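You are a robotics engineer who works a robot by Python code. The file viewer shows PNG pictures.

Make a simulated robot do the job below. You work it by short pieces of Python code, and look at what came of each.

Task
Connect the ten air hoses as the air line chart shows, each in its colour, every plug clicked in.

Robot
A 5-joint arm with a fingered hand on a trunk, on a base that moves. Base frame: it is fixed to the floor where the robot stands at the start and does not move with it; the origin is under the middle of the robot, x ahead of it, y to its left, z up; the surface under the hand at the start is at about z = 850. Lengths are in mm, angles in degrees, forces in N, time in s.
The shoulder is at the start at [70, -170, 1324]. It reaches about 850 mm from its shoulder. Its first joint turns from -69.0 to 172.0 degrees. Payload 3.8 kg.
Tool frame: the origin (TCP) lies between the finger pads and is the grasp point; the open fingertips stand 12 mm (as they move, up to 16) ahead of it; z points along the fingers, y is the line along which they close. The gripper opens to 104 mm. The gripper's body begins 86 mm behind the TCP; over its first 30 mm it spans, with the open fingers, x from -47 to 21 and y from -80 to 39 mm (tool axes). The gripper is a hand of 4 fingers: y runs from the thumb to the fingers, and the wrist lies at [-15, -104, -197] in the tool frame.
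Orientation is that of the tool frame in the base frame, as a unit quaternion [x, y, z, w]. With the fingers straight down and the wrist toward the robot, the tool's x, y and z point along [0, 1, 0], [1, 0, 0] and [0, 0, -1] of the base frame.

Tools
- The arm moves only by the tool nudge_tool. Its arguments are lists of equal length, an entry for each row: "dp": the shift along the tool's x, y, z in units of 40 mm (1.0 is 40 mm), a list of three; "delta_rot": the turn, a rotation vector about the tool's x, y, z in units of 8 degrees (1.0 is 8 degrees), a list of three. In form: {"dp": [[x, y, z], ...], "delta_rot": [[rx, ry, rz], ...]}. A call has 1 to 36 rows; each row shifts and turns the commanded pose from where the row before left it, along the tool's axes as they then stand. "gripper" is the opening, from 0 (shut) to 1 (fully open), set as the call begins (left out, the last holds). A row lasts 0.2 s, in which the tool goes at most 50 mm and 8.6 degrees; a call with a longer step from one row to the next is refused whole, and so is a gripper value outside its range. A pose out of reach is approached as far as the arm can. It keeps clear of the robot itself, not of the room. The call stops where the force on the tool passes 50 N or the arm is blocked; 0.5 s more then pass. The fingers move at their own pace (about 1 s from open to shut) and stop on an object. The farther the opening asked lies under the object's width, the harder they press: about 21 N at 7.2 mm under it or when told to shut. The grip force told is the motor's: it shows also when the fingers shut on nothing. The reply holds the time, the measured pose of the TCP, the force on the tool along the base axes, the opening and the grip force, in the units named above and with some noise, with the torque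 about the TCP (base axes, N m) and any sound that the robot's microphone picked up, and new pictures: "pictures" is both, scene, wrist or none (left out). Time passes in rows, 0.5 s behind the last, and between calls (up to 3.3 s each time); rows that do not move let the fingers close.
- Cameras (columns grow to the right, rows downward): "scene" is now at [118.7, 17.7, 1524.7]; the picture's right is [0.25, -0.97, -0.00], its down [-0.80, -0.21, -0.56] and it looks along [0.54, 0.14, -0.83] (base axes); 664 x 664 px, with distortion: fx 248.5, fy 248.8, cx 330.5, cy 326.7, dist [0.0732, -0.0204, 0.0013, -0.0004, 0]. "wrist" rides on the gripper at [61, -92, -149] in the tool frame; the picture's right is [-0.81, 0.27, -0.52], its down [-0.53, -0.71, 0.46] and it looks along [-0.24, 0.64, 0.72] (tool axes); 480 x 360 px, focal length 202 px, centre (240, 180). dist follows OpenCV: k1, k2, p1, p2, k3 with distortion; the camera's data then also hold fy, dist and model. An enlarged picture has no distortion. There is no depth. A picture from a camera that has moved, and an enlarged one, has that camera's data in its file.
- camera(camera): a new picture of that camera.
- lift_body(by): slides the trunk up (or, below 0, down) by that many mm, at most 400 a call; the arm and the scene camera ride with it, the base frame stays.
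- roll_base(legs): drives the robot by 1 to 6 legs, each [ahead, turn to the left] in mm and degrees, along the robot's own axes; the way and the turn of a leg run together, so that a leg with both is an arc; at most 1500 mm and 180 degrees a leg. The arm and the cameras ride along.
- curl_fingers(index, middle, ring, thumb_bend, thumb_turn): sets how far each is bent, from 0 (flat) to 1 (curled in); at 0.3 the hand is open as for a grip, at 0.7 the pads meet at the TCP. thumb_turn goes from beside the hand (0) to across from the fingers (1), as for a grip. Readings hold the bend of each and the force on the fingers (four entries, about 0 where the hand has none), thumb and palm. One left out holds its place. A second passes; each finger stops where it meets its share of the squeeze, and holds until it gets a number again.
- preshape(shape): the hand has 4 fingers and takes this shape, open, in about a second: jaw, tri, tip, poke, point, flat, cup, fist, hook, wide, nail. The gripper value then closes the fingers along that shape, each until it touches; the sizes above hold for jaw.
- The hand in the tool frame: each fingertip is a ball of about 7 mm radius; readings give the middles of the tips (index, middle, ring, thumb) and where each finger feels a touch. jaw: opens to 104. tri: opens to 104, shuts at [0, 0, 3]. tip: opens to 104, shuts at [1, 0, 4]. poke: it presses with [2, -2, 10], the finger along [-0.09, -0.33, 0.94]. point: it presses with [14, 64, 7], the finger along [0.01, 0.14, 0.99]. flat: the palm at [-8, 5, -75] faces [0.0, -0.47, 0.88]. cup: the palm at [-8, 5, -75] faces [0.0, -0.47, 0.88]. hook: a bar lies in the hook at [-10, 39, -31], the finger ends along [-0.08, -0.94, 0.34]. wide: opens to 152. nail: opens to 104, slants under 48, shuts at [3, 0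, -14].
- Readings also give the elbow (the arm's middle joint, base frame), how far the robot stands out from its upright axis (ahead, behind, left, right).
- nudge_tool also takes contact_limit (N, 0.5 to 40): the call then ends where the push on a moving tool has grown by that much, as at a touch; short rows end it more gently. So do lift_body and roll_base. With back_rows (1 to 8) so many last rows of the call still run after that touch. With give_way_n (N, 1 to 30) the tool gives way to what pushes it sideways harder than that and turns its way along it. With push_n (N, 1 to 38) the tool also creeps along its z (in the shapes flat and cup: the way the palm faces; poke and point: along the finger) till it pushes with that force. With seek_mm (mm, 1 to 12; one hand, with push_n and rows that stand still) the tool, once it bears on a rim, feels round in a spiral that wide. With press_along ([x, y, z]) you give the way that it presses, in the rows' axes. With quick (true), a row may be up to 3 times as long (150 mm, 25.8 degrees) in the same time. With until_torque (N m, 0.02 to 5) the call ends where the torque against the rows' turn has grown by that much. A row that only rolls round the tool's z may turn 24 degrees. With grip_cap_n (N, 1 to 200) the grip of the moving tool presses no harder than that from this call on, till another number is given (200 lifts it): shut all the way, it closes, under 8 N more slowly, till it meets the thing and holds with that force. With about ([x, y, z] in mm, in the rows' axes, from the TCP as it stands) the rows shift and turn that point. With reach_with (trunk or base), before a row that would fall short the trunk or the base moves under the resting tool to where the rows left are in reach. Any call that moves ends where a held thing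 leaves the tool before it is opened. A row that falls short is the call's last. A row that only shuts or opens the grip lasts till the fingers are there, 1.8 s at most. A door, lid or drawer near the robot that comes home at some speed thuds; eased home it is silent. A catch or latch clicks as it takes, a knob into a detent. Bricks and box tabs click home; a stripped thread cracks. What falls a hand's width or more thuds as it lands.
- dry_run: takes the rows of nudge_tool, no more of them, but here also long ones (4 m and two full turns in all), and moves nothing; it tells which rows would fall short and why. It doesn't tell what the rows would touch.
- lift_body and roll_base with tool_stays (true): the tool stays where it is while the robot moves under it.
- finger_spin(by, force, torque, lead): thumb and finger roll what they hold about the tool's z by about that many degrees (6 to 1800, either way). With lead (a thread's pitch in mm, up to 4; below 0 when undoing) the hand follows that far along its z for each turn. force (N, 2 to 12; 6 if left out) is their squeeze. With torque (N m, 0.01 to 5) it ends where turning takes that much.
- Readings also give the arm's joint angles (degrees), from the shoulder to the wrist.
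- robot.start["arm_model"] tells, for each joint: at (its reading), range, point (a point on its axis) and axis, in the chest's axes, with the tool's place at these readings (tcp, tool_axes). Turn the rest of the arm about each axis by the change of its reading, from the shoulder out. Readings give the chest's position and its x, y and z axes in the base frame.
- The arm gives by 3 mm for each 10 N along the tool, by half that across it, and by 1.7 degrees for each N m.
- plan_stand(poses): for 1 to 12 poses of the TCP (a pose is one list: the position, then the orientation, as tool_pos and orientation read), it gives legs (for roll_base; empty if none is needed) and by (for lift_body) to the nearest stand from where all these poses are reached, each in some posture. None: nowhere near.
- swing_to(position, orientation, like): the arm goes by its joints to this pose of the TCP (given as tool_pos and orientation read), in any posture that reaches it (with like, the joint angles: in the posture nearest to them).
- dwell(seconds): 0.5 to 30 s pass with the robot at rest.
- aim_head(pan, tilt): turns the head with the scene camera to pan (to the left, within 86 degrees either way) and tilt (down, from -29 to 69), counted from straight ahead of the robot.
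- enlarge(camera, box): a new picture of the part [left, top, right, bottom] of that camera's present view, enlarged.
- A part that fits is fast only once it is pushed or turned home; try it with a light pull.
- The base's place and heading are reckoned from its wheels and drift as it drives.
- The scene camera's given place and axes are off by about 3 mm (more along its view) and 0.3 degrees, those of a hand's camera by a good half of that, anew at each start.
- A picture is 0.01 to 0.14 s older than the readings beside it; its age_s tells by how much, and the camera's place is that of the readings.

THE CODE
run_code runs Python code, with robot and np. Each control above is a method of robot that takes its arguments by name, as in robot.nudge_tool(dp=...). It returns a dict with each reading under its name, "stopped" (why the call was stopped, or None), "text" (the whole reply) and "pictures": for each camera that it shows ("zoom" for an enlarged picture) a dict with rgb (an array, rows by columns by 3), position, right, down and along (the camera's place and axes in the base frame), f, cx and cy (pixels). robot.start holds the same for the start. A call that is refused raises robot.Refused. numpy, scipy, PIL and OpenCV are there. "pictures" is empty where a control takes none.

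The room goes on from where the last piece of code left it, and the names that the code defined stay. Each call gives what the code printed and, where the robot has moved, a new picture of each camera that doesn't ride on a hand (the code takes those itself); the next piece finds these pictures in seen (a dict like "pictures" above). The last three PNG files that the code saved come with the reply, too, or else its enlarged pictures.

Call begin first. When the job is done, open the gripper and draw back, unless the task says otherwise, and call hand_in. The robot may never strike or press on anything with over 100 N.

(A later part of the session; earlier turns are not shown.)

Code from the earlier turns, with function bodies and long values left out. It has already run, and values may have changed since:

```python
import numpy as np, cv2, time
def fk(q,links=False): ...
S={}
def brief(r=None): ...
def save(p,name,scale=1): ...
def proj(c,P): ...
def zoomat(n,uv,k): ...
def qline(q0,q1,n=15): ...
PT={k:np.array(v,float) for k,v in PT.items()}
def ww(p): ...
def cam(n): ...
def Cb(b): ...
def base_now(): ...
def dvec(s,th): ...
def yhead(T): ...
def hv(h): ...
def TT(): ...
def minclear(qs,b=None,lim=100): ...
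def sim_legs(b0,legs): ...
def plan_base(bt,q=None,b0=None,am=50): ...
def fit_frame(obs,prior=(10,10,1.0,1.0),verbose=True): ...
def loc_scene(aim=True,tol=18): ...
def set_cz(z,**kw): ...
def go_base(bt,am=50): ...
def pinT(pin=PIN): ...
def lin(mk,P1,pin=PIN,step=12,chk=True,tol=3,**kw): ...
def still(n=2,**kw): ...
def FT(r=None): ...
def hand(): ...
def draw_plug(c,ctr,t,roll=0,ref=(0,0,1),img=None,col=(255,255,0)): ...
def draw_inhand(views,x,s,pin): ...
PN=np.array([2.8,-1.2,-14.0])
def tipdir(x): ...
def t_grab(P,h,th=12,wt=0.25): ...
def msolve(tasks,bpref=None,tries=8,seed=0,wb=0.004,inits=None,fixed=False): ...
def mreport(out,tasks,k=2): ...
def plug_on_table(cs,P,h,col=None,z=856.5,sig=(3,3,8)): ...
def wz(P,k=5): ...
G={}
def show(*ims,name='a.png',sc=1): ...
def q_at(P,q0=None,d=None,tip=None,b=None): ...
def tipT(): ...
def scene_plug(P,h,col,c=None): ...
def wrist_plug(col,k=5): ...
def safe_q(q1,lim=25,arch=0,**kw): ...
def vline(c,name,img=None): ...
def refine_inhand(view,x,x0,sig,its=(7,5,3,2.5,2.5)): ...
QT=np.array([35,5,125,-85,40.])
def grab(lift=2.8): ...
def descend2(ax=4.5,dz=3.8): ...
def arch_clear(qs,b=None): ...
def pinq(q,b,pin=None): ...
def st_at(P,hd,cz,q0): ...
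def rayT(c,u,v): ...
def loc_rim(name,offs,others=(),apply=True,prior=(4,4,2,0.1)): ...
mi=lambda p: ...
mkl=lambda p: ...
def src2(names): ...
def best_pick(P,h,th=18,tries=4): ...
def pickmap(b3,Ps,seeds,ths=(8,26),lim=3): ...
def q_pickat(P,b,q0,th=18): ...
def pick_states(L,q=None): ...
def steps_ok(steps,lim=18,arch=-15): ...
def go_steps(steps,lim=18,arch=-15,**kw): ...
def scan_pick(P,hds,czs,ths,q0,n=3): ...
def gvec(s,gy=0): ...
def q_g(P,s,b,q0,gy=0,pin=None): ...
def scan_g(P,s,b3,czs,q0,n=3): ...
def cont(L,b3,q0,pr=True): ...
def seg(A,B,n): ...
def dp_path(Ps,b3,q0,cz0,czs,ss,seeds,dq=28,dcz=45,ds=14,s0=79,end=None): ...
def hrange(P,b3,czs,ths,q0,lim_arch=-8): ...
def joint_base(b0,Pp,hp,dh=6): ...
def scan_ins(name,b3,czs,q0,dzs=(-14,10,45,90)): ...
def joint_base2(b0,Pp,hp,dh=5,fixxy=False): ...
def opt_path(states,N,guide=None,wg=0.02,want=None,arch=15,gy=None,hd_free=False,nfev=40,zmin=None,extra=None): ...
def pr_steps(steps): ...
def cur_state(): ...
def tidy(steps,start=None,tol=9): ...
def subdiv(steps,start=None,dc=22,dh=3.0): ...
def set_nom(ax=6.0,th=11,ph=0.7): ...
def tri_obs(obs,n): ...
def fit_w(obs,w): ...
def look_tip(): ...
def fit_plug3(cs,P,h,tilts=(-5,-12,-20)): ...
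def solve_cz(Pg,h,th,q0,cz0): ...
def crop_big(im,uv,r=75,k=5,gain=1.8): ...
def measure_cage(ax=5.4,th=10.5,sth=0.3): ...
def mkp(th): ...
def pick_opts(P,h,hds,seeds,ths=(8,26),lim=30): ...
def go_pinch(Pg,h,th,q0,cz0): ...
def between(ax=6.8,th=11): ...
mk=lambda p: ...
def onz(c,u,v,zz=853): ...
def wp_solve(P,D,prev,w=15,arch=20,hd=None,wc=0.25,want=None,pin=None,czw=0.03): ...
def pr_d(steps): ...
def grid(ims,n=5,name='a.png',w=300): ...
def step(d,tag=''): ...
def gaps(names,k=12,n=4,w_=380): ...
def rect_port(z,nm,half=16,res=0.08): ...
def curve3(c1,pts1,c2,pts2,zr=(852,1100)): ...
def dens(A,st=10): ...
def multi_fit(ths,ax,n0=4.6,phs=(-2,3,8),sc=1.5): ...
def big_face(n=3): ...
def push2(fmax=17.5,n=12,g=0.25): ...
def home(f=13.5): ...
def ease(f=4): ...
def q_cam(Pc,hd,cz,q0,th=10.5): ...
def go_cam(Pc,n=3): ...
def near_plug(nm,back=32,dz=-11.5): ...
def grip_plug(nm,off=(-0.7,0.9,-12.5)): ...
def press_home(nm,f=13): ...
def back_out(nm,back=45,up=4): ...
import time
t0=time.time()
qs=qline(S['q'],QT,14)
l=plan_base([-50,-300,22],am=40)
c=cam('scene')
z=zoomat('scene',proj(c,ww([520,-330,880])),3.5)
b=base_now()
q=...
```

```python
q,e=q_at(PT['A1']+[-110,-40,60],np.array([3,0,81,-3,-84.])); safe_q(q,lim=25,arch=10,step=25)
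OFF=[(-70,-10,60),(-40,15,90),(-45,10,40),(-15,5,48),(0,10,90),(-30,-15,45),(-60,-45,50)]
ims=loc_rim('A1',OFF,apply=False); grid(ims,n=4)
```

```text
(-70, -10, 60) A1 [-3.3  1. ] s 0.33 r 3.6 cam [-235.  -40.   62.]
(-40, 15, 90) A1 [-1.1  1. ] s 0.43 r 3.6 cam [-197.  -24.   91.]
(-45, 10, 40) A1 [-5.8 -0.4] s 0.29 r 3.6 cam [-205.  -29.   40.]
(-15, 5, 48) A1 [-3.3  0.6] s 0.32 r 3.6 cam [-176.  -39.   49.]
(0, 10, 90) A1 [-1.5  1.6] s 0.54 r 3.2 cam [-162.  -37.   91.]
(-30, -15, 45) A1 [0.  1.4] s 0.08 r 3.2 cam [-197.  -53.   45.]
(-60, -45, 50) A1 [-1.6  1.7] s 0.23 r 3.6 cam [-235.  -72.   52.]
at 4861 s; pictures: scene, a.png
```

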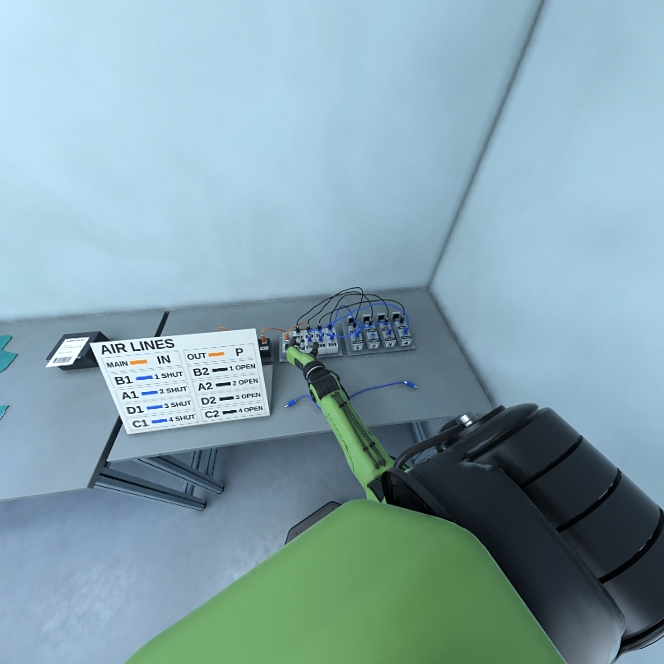

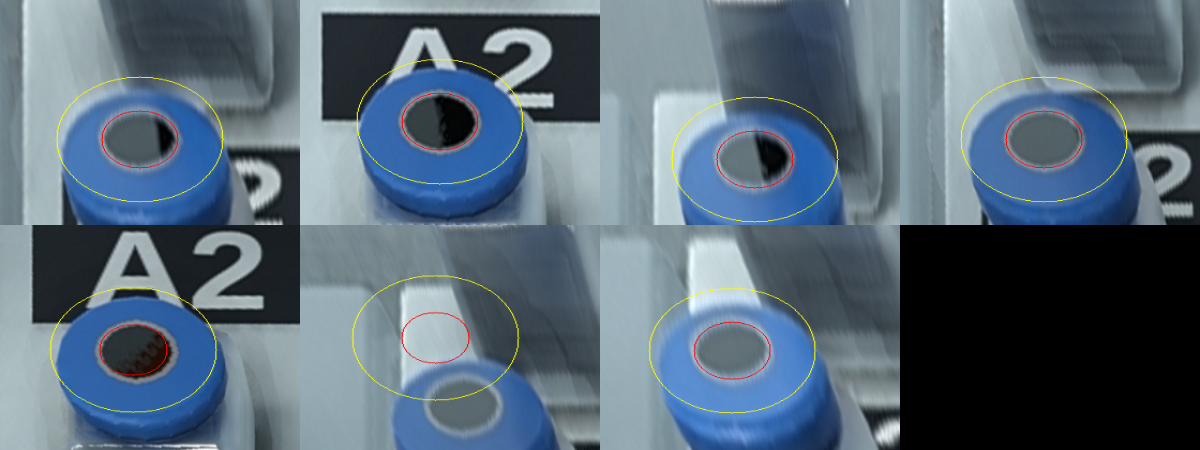

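```python
obs=G['obs']; print(len(obs)); obs=[o for o in obs if np.linalg.norm((lambda o_,d:o_+d*((PT['A1']-o_)@d)-PT['A1'])(*rayT(o[0],o[2],o[3])))<1.75]
for c_,n,u,v in G['obs']:
    o_,d=rayT(c_,u,v); print((o_+d*((PT[n]-o_)@d)-PT[n]).round(1),end='; ')
obs=[o for i,o in enumerate(G['obs']) if not (len(G['obs'])==7 and i==5)]
fit_frame(obs,prior=(3,3,1,0.05))
for c_,n,u,v in obs:
    o_,d=rayT(c_,u,v); print((o_+d*((PT[n]-o_)@d)-PT[n]).round(1),end='; ')
Pp,h2,im=scene_plug([430,-197],114,'blue'); G['P']=Pp; G['h']=h2
sp=pick_states([(G['P']-hv(110)*25+[0,0,60],1450,10)],q=np.array([-5,-4,90,-47,14.]))[0]
st=tidy(opt_path([cur_state(),sp],8,guide=[pinT(PN),[500,-260,990],pinq(sp[2],np.r_[base_now()[:2],sp[0],sp[1]])],wg=0.04))
pr_steps(st); print(steps_ok(st))
```

```text
7
[-0.3  0.6 -0.5]; [0.  0.  0.1]; [-0.2 -0.2 -0.9]; [-0.1  0.7  0.3]; [-0.6  0.8 -0.7]; [0.2 0.5 1.6]; [-0.2  0.7  0.4]; frame: n 6 shift [-1.88  0.18  0.35  0.  ] rms 0.37
[-0.1  0.1 -0.4]; [ 0.3 -0.3  0.5]; [-0.1 -0.6 -0.9]; [0.1 0.1 0.5]; [-0.2  0.3 -0.2]; [0.1 0.  0.4]; scene plug [ 431.62 -195.05  856.5 ] 115.9 0.59
22 1463 [ -0.  -1.  84.  -7. -73.] P [ 551. -256.  990.] g [ 0.9 -0.1  0.4] yh 72 {'self': 23} 62
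22 1473 [ -2.  -1.  87. -14. -61.] P [ 533. -255.  987.] g [ 0.8 -0.2  0.5] yh 67 {'self': 22} 70
22 1473 [ -3.  -1.  90. -21. -50.] P [ 515. -254.  976.] g [ 0.7 -0.2  0.7] yh 60 {'self': 22} 80
22 1473 [ -3.  -2.  92. -28. -38.] P [ 498. -249.  965.] g [ 0.5 -0.3  0.8] yh 52 {'self': 20} 90
22 1473 [ -3.  -2.  93. -34. -26.] P [ 482. -242.  955.] g [ 0.3 -0.3  0.9] yh 42 {'self': 18} 100
22 1473 [ -3.  -3.  93. -41. -14.] P [ 468. -234.  948.] g [ 0.1 -0.2  1. ] yh 33 {'self': 16} 103
22 1461 [ -2.  -4.  94. -48.  -3.] P [ 454. -226.  930.] g [-0.  -0.1  1. ] yh 23 {'self': 13} 111
22 1450 [ -1.  -4.  94. -55.   9.] P [ 440. -219.  916.] g [-0.2  0.   1. ] yh 14 {'self': 10} 125
worst {'self': 10} ok
True
at 4861 s; pictures: 6148_zoom.png
```

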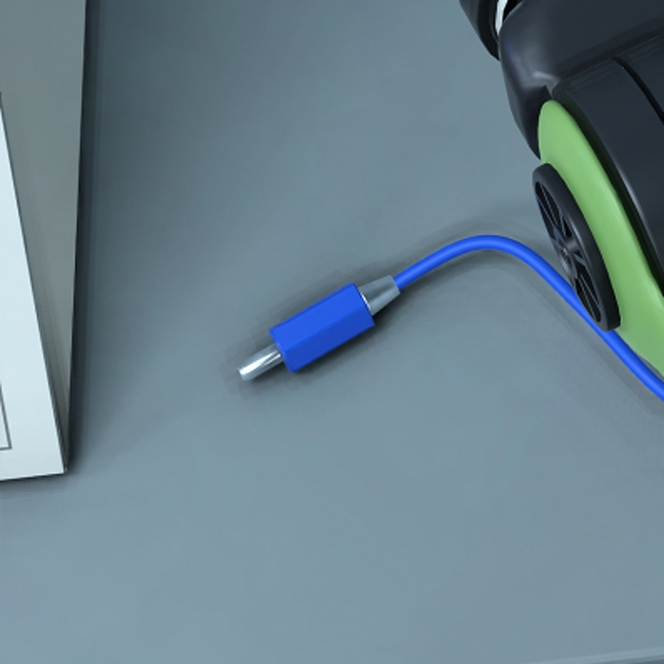

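```python
go_steps(st); still(4,gripper=0.25)
im=wrist_plug('blue'); hp=G['h']; show(im)
b=base_now()
for th in (4,6,8,10):
    q,e,h,t=q_pickat(G['P']-hv(hp)*5.5+[0,0,3],b,S['q'],th=th); print(th,q.round(0),'e %.1f h %.1f'%(e,h),minclear([q],b,lim=30),round(arch_clear([q],b)))
```

```text
worst {'self': 10} ok
wrist plug [ 430.7  -196.12  856.5 ] 115.9 0.56 moved [-0.92 -1.07  0.  ]
4 [  2.  -6.  80. -45.  -4.] e 0.0 h 115.0 {'hand-table': 1, 'self': 3} 141
6 [  1.  -6.  80. -44.  -0.] e 0.0 h 112.1 {'hand-table': 1, 'self': 4} 140
8 [  1.  -6.  80. -44.   4.] e 0.0 h 109.2 {'hand-table': 1, 'self': 5} 139
10 [  1.  -6.  80. -43.   7.] e 0.0 h 106.4 {'hand-table': 1, 'self': 5} 139
at 4873 s; pictures: scene, a.png
```

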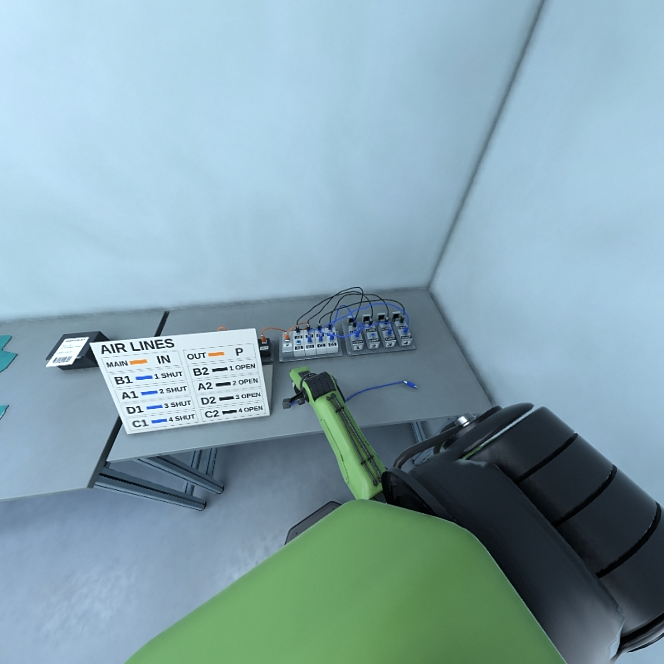

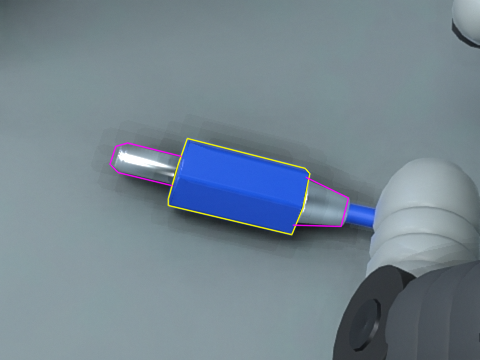

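```python
def take_plug(hp,hh,th,col,ax=5.5,lift=1.6):
    P0=G['P'].copy(); Pg=P0-hv(hp)*ax; G['h']=hh; G['th']=th; G['P']=Pg+hv(hh)*ax
    descend2(ax=ax,dz=5.0)
    z=wz(pinT(PN+dvec(1,10)*10),5); Pp,h3,s=plug_on_table([z],P0,hp,col); print(Pp,h3,s,'ax now',(Pp-pinT(PN))@hv(h3),'side',(Pp-pinT(PN))@hv(h3-90))
    if s<0.42 or np.linalg.norm(Pp-P0)>4: Pp,h3=P0,hp
    Pc=Pp-hv(h3)*ax; G['Pg']=np.r_[Pc[:2],856.5]
    lin(G['mk'],np.r_[Pc[:2],853],pin=PN,step=1.2,contact_limit=2.0,chk=False,tol=4); still(2); print(pinT(PN)-G['Pg'],FT(),S['r'].get('touch'))
    im=grab(lift); r=still(5,gripper=0.0,grip_cap_n=200); r=still(3); hand(); im2=measure_cage(ax+.5); show(draw_plug(z,Pp,hv(h3)),im,im2)
take_plug(hp,108.5,8.5,'blue')
```

```text
at [ 1.85 -1.3   2.71] [ 0.01 -0.01 -0.04] theta 8.4 None
[ 432.47 -195.42  856.5 ] 115.90433535090868 0.5497391178152131 ax now 7.329927919242478 side 0.8021738286864212
[-0.55 -0.53  1.21] [-0.03  0.23  0.79] [None, None, None, [-2.6, -22.5, -7.2]]
close at [-1.85 -1.48  2.51] [0.2  0.03 0.13]
w 9.1 ff 5.2 fF [5.4, 0.0, 0.0, 0.0, 4.8, 0.1] tips [4.1, 10.7, -13.8] [3.1, -13.9, -15.4]
w 5.4 ff 10.1 fF [9.9, 0.0, 0.0, 0.0, 10.0, 0.0] tips [3.2, 8.9, -13.1] [3.1, -13.9, -15.4]
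inhand [ 7.08 -0.22  3.54 11.15 -0.01 -0.92] score 0.47 [0.44, 0.47, 0.26, 0.45] cage True
w 4.5 ff 20.6 fF [19.5, 0.0, 0.0, 0.0, 20.2, 0.0] tips [3.2, 8.9, -13.1] [2.3, -12.6, -15.1]
inhand [ 6.88 -0.13  3.35 10.51  1.01 -0.54] 0.42
at 4890 s; pictures: scene, a.png
```

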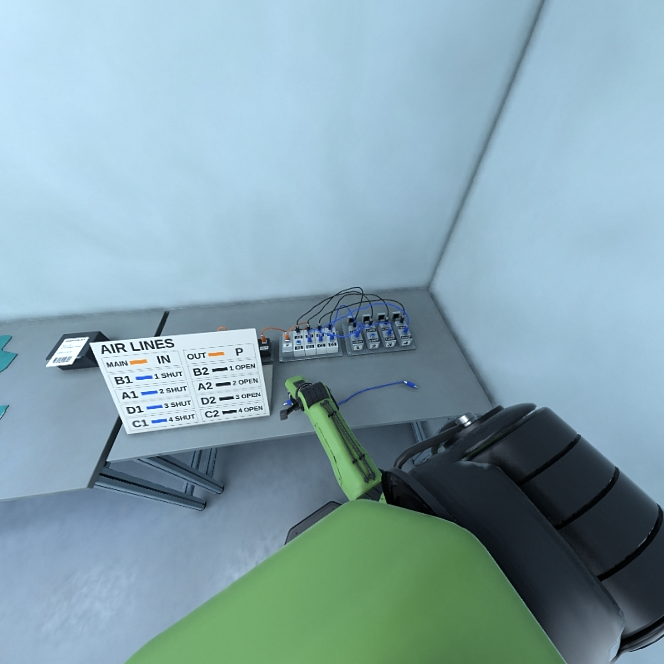

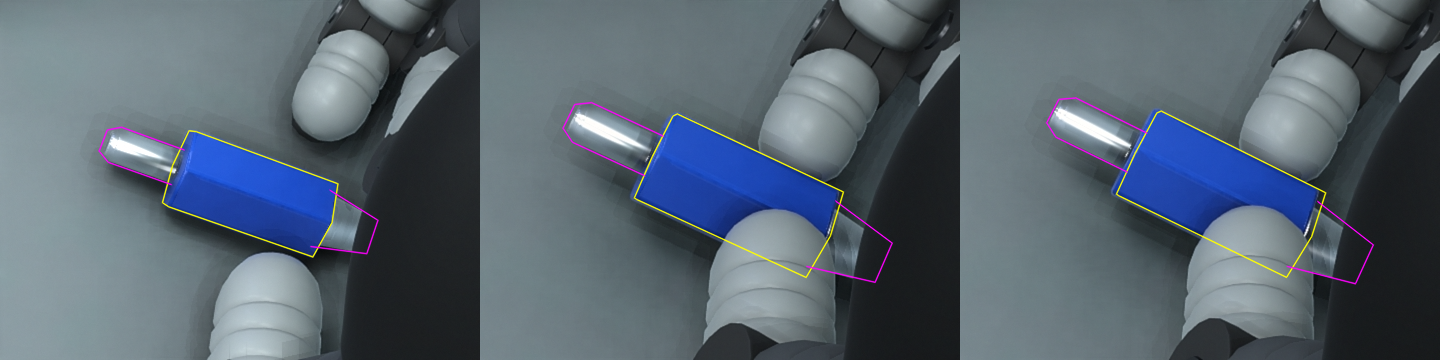

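```python
set_nom(6.9,10.5,0.8); b=base_now()
s1=st_at(PT['A1']+[-50,5,40],b[2],1450,[9,-3,69,3,-87]); P1=pinq(s1[2],np.r_[b[:2],s1[0],s1[1]])
st=tidy(opt_path([cur_state(),s1],10,guide=[pinT(PN),[460,-225,950],[530,-235,990],P1],wg=0.05,gy=-0.05))
pr_steps(st); go_steps(st[:6]); hand()
c=cam('scene'); z=zoomat('scene',proj(c,ww([520,-380,900])),3.5); save(z['rgb'],'a.png',1.3);  w=cam('wrist'); save(w['rgb'],'b.png',1.6); print(FT(),pinT(PN))
```

```text
22 1463 [  1.  -5.  84. -45.  -7.] P [ 445. -219.  890.] g [ 0. -0.  1.] yh 28 {'hand-table': 30, 'self': 10} 129
22 1475 [  0.  -4.  85. -45. -20.] P [ 451. -225.  907.] g [ 0.1 -0.1  1. ] yh 37 {'self': 10} 125
22 1475 [  0.  -4.  86. -44. -32.] P [ 460. -230.  917.] g [ 0.3 -0.1  1. ] yh 47 {'self': 10} 121
22 1475 [  0.  -4.  88. -40. -44.] P [ 475. -233.  930.] g [ 0.5 -0.1  0.9] yh 55 {'self': 10} 115
22 1475 [  0.  -4.  88. -35. -54.] P [ 493. -233.  944.] g [ 0.6 -0.1  0.8] yh 62 {'self': 10} 108
22 1475 [  1.  -4.  86. -28. -63.] P [ 512. -232.  959.] g [ 0.7 -0.1  0.7] yh 67 {'self': 10} 100
22 1475 [  1.  -4.  84. -21. -70.] P [ 531. -231.  973.] g [ 0.8 -0.1  0.6] yh 70 {'self': 11} 87
22 1475 [  3.  -4.  81. -13. -76.] P [ 550. -230.  983.] g [ 0.9 -0.   0.4] yh 73 {'self': 11} 71
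22 1464 [  5.  -3.  76.  -5. -82.] P [ 569. -227.  984.] g [ 0.9 -0.   0.3] yh 74 {'self': 11} 54
22 1450 [  8.  -3.  71.   2. -87.] P [ 587. -223.  984.] g [1.  0.  0.2] yh 75 {'self': 10} 37
worst {'hand-table': 13, 'self': 7} ok
w 4.2 ff 21.2 fF [19.4, 0.1, 0.0, 0.0, 21.4, 0.0] tips [2.8, 7.9, -12.4] [2.8, -13.1, -14.4]
[ 0.32 -1.24 -0.3 ] [ 514.15 -233.7   959.33]
at 4898 s; pictures: scene, a.png, b.png
```

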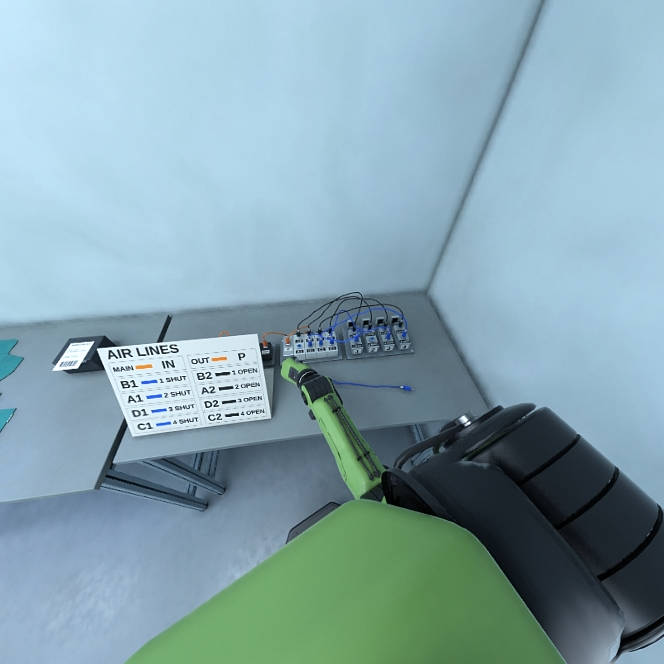

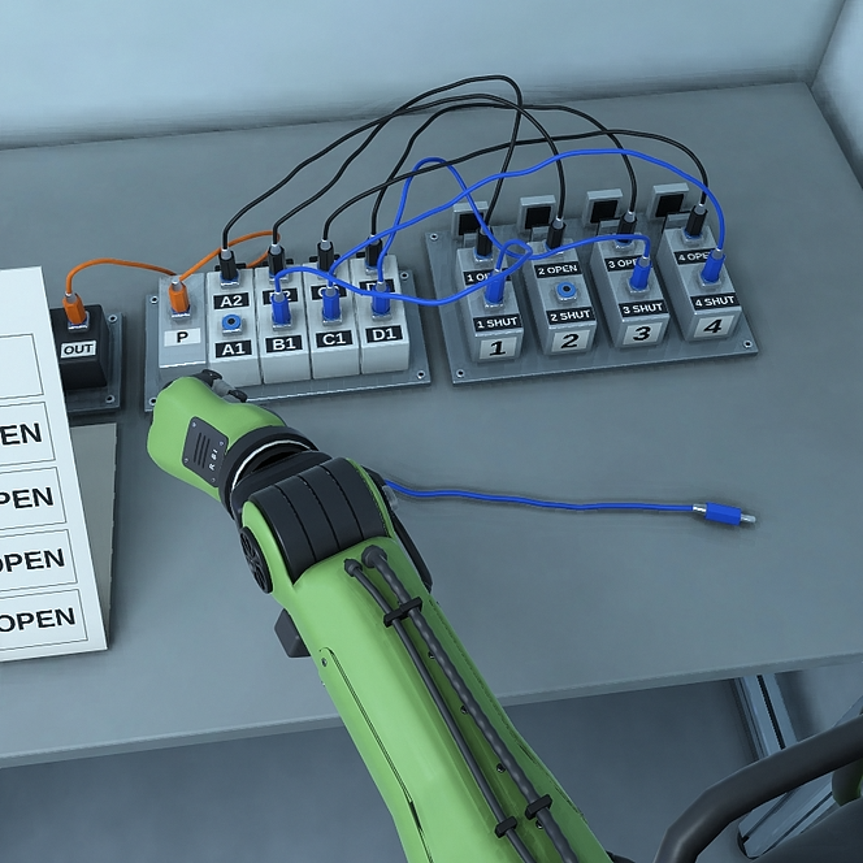

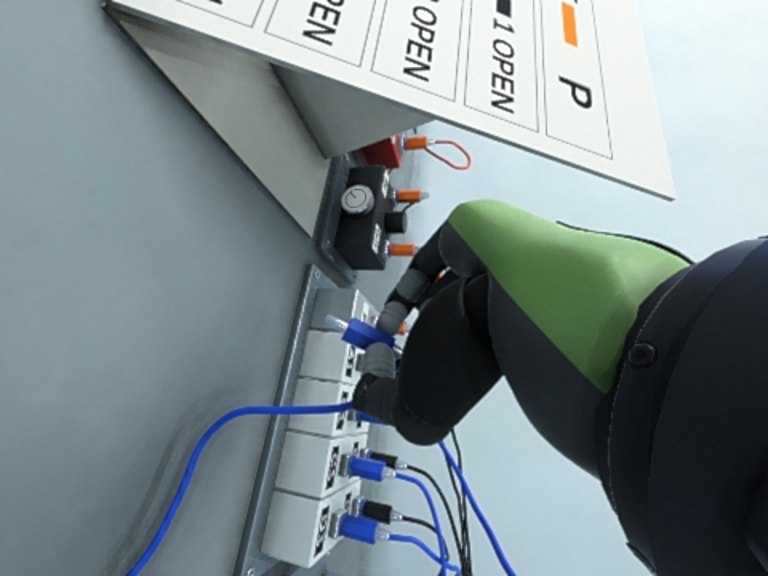

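```python
go_steps(st[6:9]); hand()
c=cam('scene'); z=zoomat('scene',proj(c,ww(pinT(PN)+[0,-40,-20])),8); save(z['rgb'],'a.png',1.3);  w=cam('wrist'); save(w['rgb'],'b.png',1.8); print(FT(),pinT(PN))
```

```text
worst {'self': 11} ok
w 3.3 ff 20.5 fF [20.0, 0.0, 0.0, 0.0, 21.2, 0.0] tips [2.8, 7.9, -12.4] [2.8, -13.1, -14.4]
[ 0.32 -0.25 -0.4 ] [ 571.05 -227.38  986.05]
at 4901 s; pictures: scene, a.png, b.png
```

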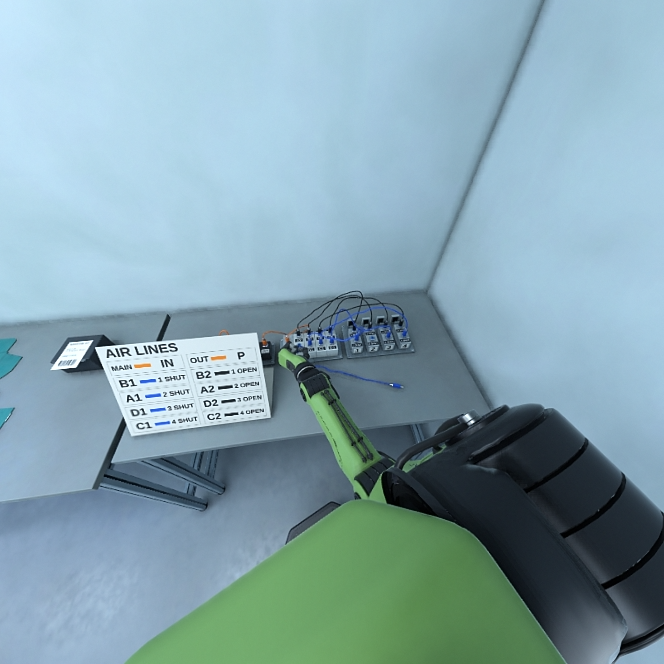

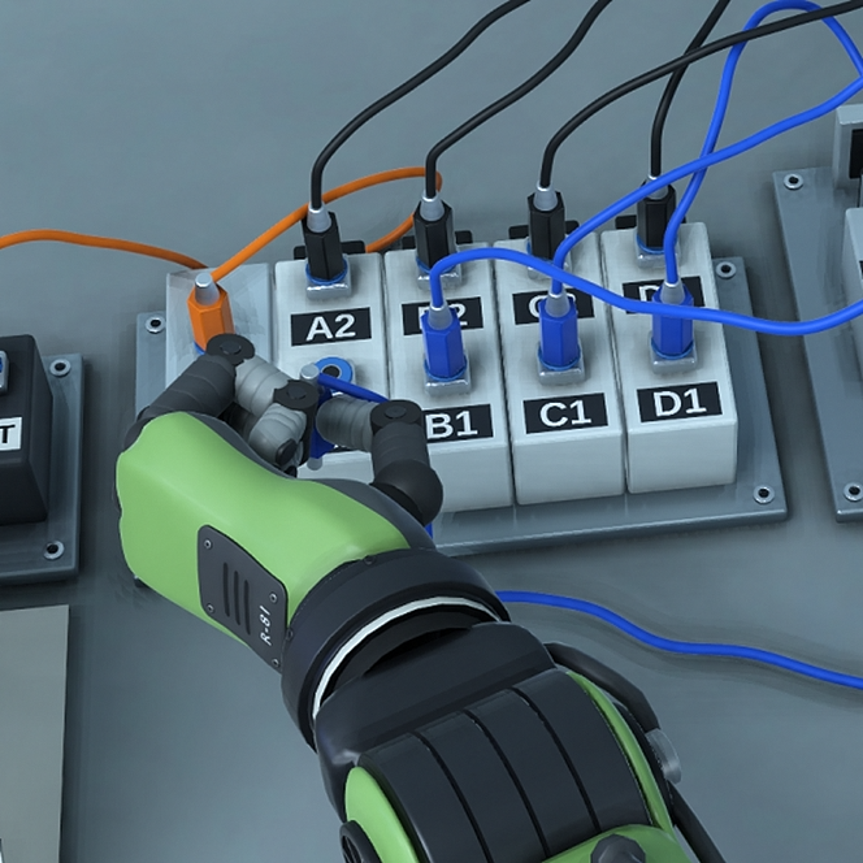

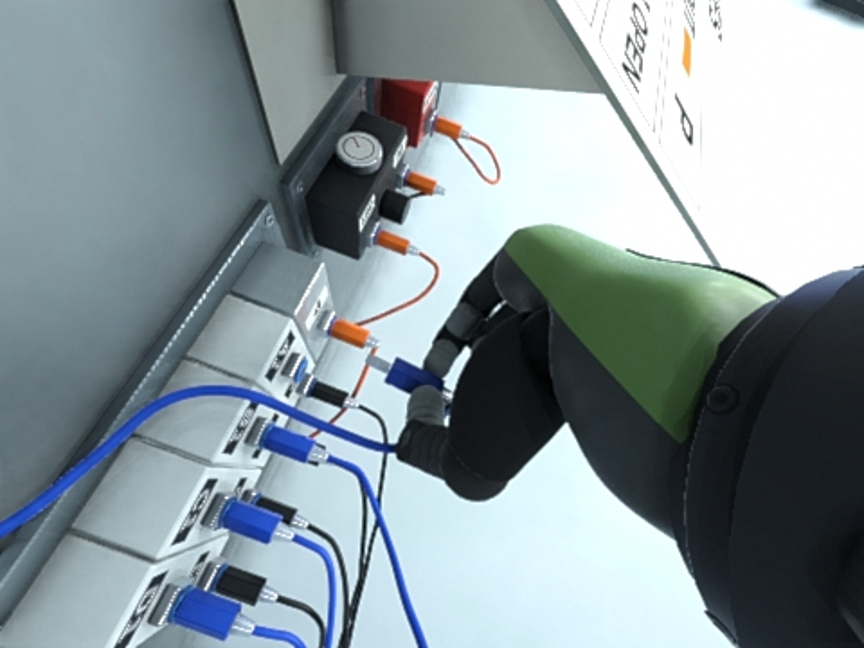

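```python
go_steps(st[9:]); still(2); hand(); print(FT())
def face_fit(ths=(6,9,12),ax=6.5,ros=(0,-8)):
    big=big_face(); save(big,'a.png',0.8); outs=[]; fits=[]
    for th in ths:
        best=max([refine_inhand(G['v'],x0,x0,(1.5,.25,0.8,0.3,5,3.0),its=(7,5,3,2.5)) for x0 in [np.array([a,-.2,3.7,th,ph,ro]) for ph in (-1,4) for a in (ax-1.2,ax) for ro in ros]],key=lambda o:o[1])
        x=best[0]; fits.append(x); print(x,round(best[1],3),'sin a %.3f'%((38.5*np.cos(np.radians(x[3]))-92*np.tan(np.radians(x[4]))-140*np.sin(np.radians(x[3])))/172)); outs.append(draw_inhand([G['v']],x,1,PN)[0])
    save(np.hstack(outs),'b.png',1.1); return fits
fits=face_fit(ax=6.9)
```

```text
worst {'hand-chart': 43, 'self': 10, 'arch': 36} ok
w 3.3 ff 20.7 fF [20.2, 0.0, 0.0, 0.0, 21.5, 0.0] tips [2.8, 7.9, -12.4] [2.8, -13.1, -14.4]
[-0.06  0.03  0.04]
[ 7.07 -0.08  3.41  6.01 -1.32 -0.2 ] 0.537 sin a 0.150
[ 7.39 -0.1   3.4   9.    0.39 -0.66] 0.531 sin a 0.090
[ 7.73 -0.09  3.32 11.99  1.59 -0.63] 0.563 sin a 0.035
at 4903 s; pictures: scene, a.png, b.png
```

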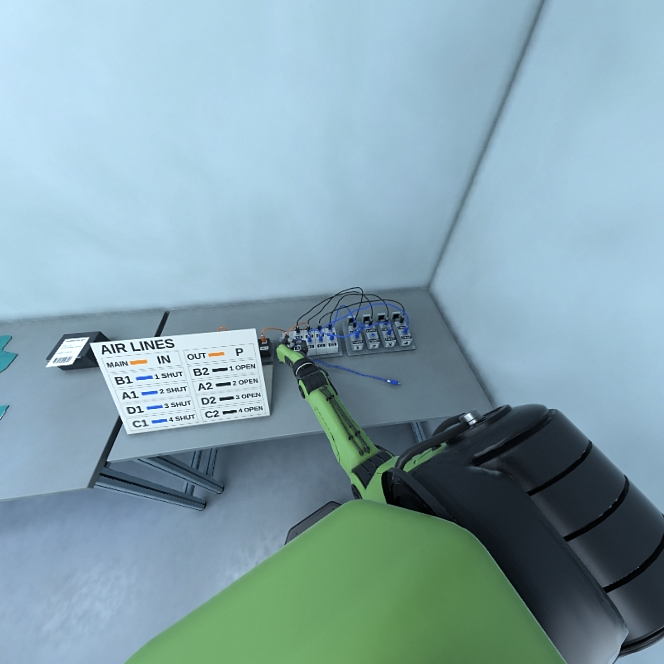

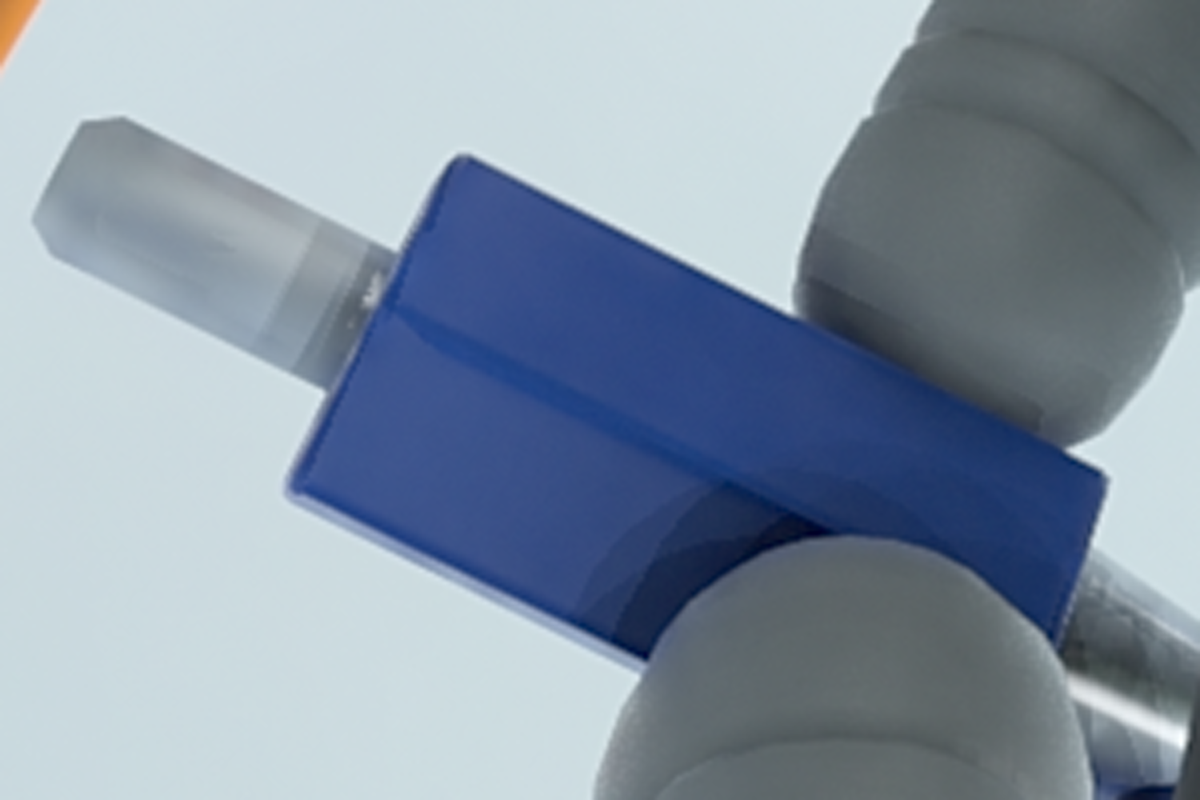

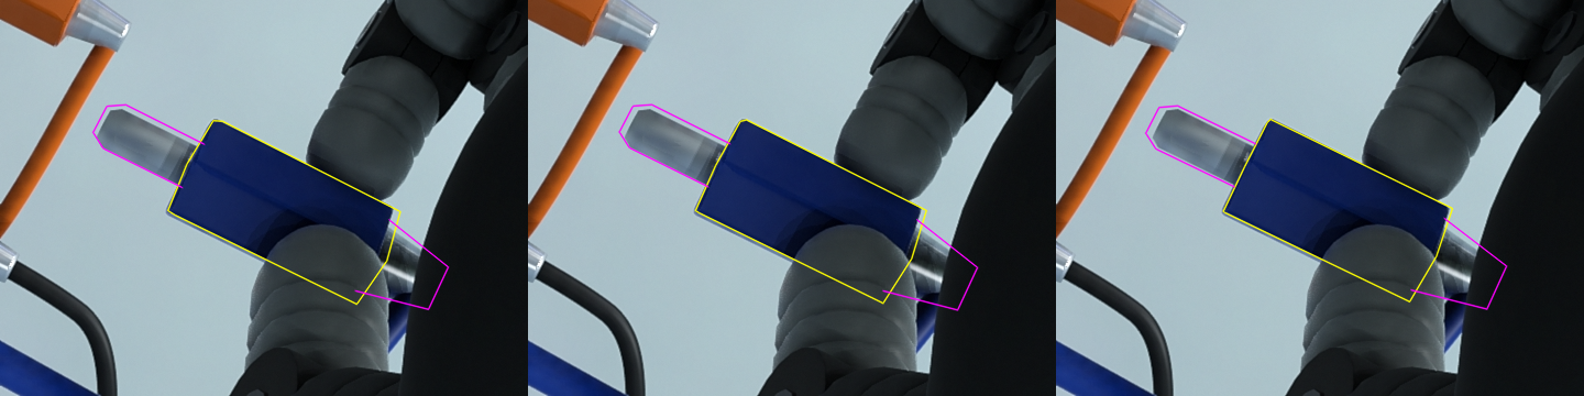

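```python
x0=np.array([7.75,-.2,3.4,12.3,1.7,-4]); x,s=refine_inhand(G['v'],x0,x0,(0.3,.2,0.3,0.2,2,1.5),its=(3,2.5)); print(x,s)
G['x']=G['xf']=x; G['tip'],G['d']=tipdir(x); G['dfix']=G['d']; G['port']='A1'
for o in ((-28,4,22),(-10,2,12),(0,0,7)):
    lin(mi,PT['A1']+np.array(o,float),pin=G['tip'],step=5,contact_limit=2.5,chk=False)
    if S['r']['stopped']: brief(); break
still(2); o=look_tip(); print(o,G['x'],FT(),tipT()-PT['A1'],yhead(TT())); hand(); save(vline(G['z'],'A1',G['img']),'a.png',2)
c=cam('scene'); z=zoomat('scene',proj(c,ww(pinT(PN)+[-20,-30,-10])),9); save(z['rgb'],'b.png',1.3); w=cam('wrist'); save(w['rgb'],'c.png',1.8)
```

```text
[ 7.81 -0.08  3.43 12.31  1.98 -1.92] 0.5276194922908891
(np.float64(-0.3129363197045149), np.float64(0.2969870259201787), np.float64(6.488864530673027), array([ 0.27, -0.96,  0.  ]), array([ 0.96,  0.27, -0.  ]), True, np.float64(0.5186433526252896)) [ 7.81 -0.06  3.4  12.41  1.99 -1.31] [-0.17  0.15 -0.03] [-0.36  0.25  6.49] 74.92262697100178
w 3.3 ff 20.7 fF [20.6, 0.1, 0.0, 0.0, 21.3, 0.0] tips [2.8, 7.9, -12.4] [2.8, -13.1, -14.4]
at 4908 s; pictures: scene, a.png, b.png, c.png
```

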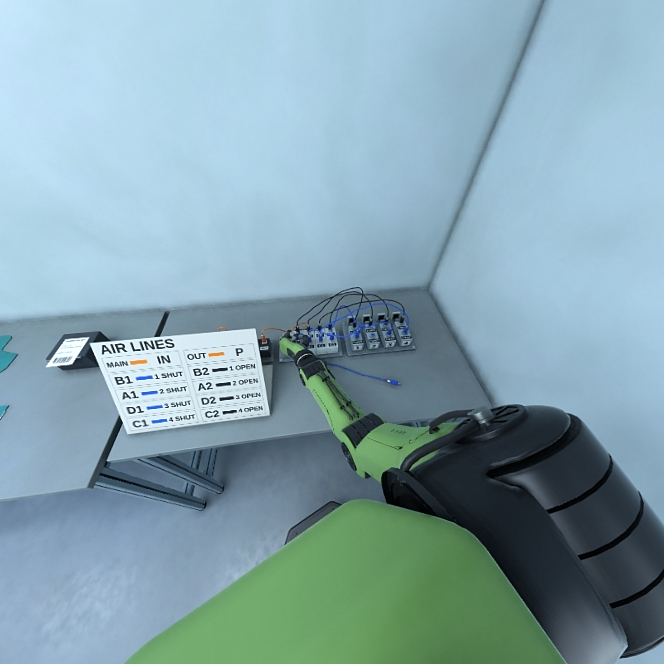

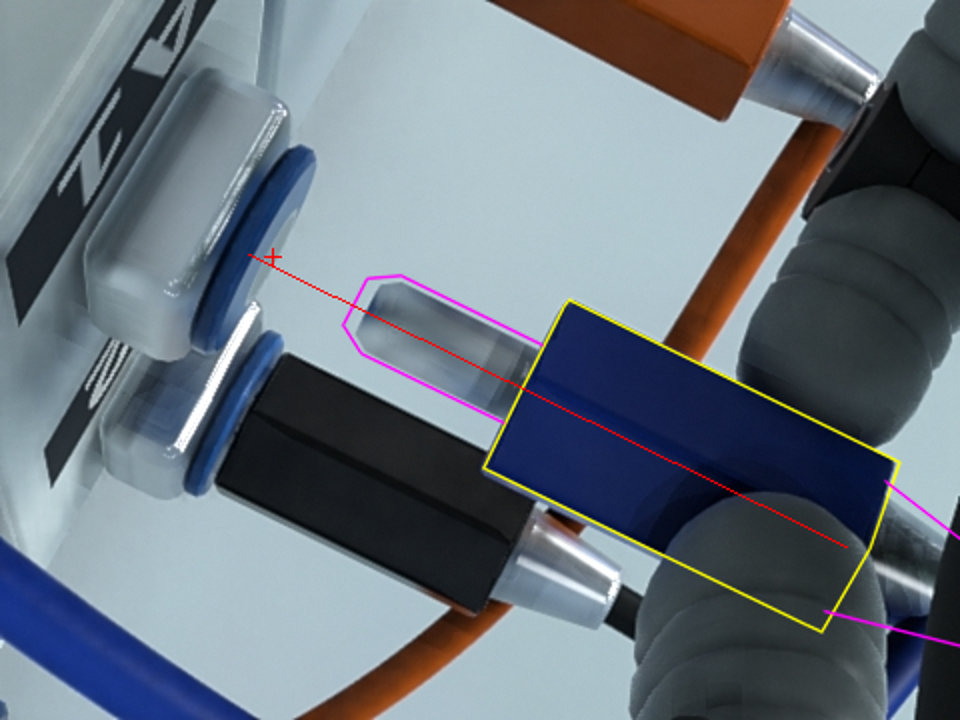

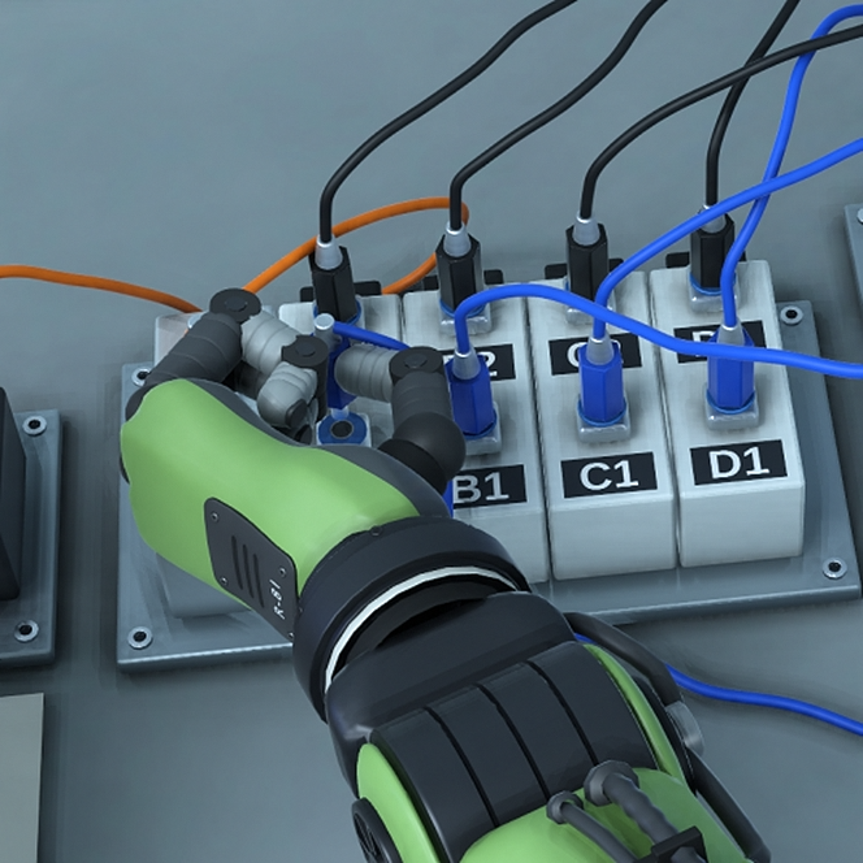

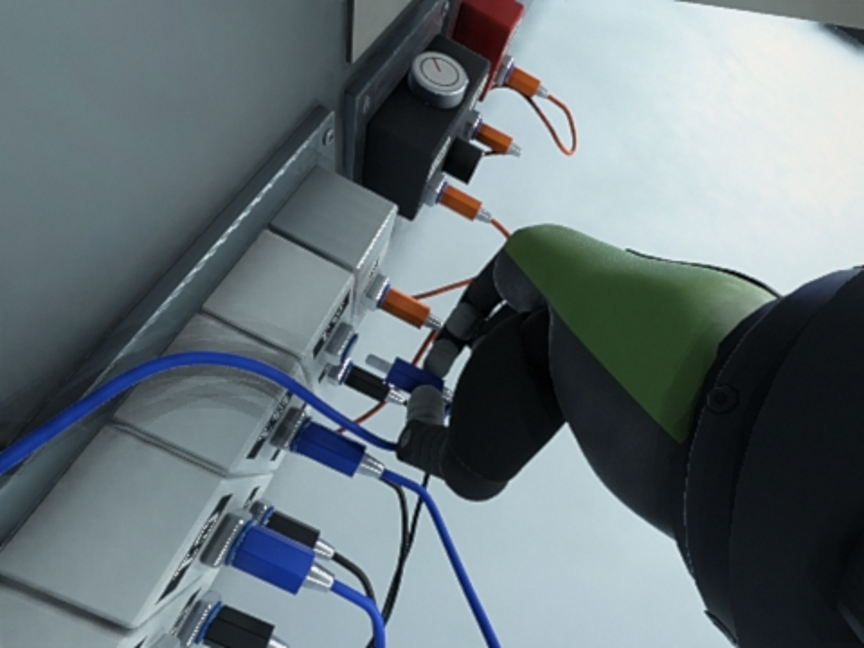

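```python
def go_in(nm):
    es,ed,dz,sd,w_,okr,s=look_tip(); step(sd*es+w_*ed*0.7+[0,0,1.5-dz],'centre')
    es,ed,dz,sd,w_,okr,s=look_tip(); print(round(es,2),round(ed,2),round(dz,2),okr,round(s,2),G['x']); im0=G['img']
    if abs(es)>0.6 or abs(ed)>1.0: step(sd*es+w_*ed*0.6,'centre')
    for i in range(7):
        step([0,0,-1.7])
        if FT()[2]>2.8 or tipT()[2]-911<-7: break
    z=wz(tipT()+[0,0,14],6); save(np.hstack([im0,vline(z,nm)]),'a.png',1.6)
go_in('A1')
```

```text
centre [-1.4 -0.7  1.5] [-0.1 -0.1 -0. ] [] 20.5 21.4 [1.3, 4.9, -7.7]
-0.28 1.05 1.48 True 0.51 [ 7.81 -0.06  3.4  12.29  2.02 -1.33]
centre [-1.3  1.5  1.7] [-0.  -0.1 -0.2] [] 20.5 21.3 [0.9, 4.0, -8.1]
 [-1.   1.2 -0.8] [ 0.1  0.1 -0.3] [] 20.6 21.4 [1.2, 3.8, -7.2]
 [-0.4 -0.3 -3. ] [ 0.1 -0.1 -0.2] [] 20.6 21.3 [1.1, 4.8, -7.7]
 [-0.8 -0.  -4.5] [-0.  -0.4  1.1] [] 20.9 22.0 [0.8, 4.3, -8.3]
 [-1.2  0.2 -4.8] [ 0.1 -1.6  2.8] [] 20.6 22.4 [0.8, 3.6, -8.7]
 [ 0.   0.3 -5.6] [-0.1 -0.9  3.9] [] 20.7 22.3 [1.4, 3.8, -8.0]
at 4916 s; pictures: scene, a.png
```

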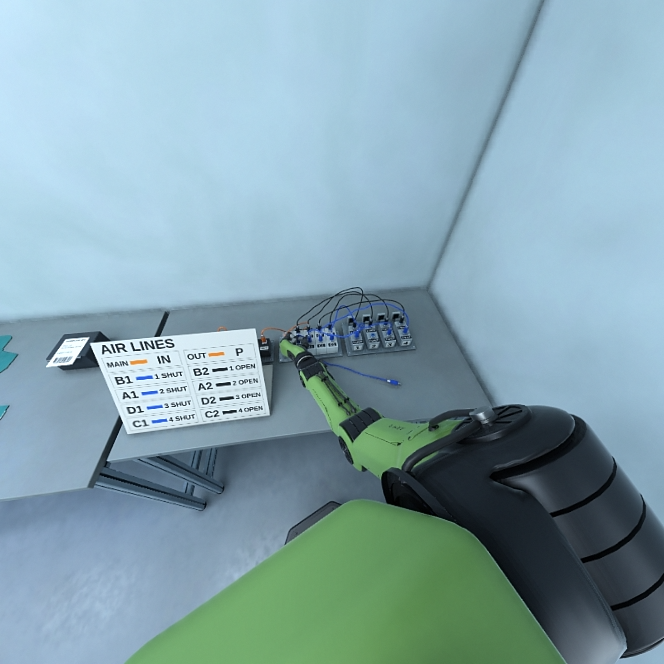

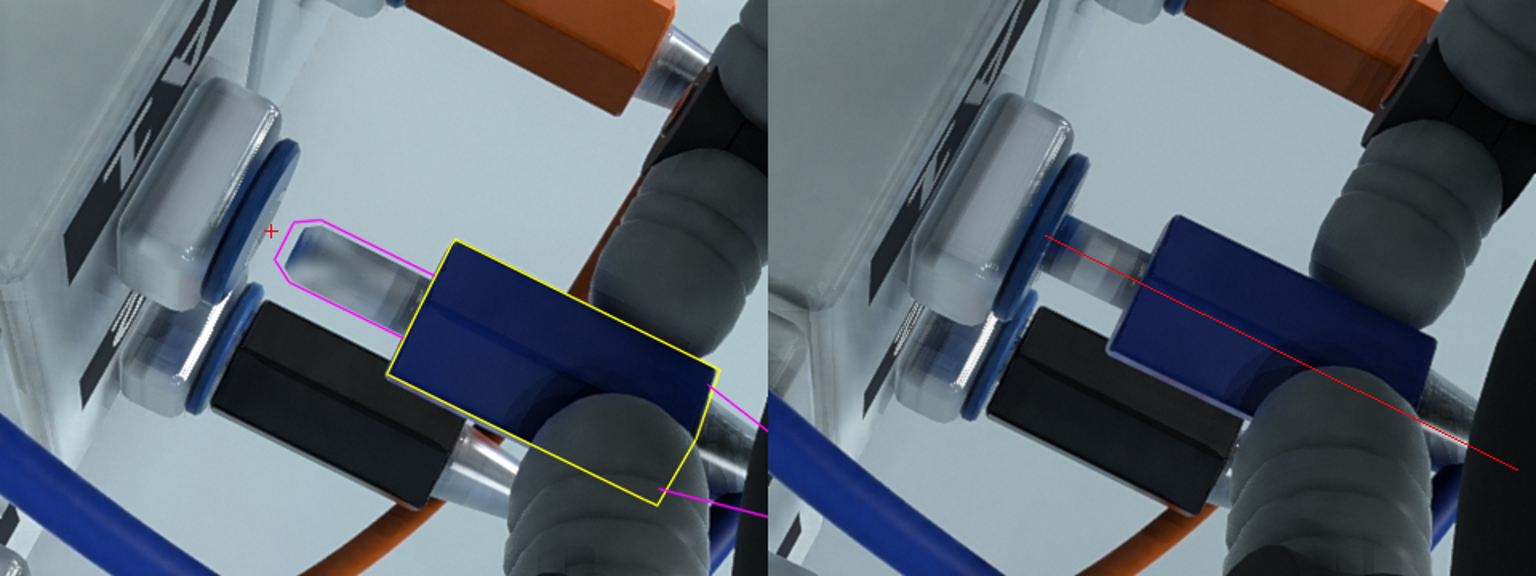

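```python
step([0.6,0,-1.0]); s=push2(); im1=wz(PT['A1']+[0,0,10],6)
if s: home()
im2=wz(PT['A1']+[0,0,10],6); save(np.hstack([vline(im1,'A1'),im2['rgb']]),'a.png',1.6)
```

```text
[-0.6  0.6 -8.7] [-0.9 -0.9  3.7] [] 20.9 22.6 [0.9, 3.6, -7.7]
 [ 0.5  0.4 -8.4] [-0.7 -1.   5.3] [] 21.0 22.8 [1.4, 4.3, -7.5]
 [ 0.8  1.6 -9.9] [-0.2  0.   5.4] [] 21.0 22.7 [0.9, 4.7, -8.0]
 [ -0.    2.5 -10.8] [-0.8  0.2  7.6] [] 21.4 22.7 [1.4, 5.3, -7.5]
 [  0.3   2.7 -11.3] [-1.9 -0.2 10.1] [] 21.6 23.4 [1.0, 5.4, -8.0]
 [  0.3   2.3 -11.5] [-1.1 -0.2 10.5] [] 21.3 23.7 [1.9, 5.7, -7.9]
 [  0.4   3.1 -11.9] [-1.1 -0.5 12.8] [] 21.3 24.2 [0.8, 5.3, -7.2]
 [  0.4   4.  -12. ] [-1.6 -1.3 13.9] [] 21.3 25.0 [2.1, 4.7, -8.4]
 [ -1.    3.  -12.9] [-1.5 -0.5 15.1] [] 21.9 25.1 [1.2, 5.4, -7.9]
 [ -1.    3.1 -13.1] [-1.8 -0.4 16. ] [] 22.0 25.1 [1.5, 5.3, -7.7]
 [  0.1   4.3 -14.5] [-0.7 -0.2 16.4] [] 21.7 25.2 [1.3, 5.4, -7.2]
 [  1.4   3.6 -13.8] [-1.9 -1.  17.5] [] 21.3 25.7 [1.2, 5.1, -8.5]
at 4927 s; pictures: scene, a.png
```

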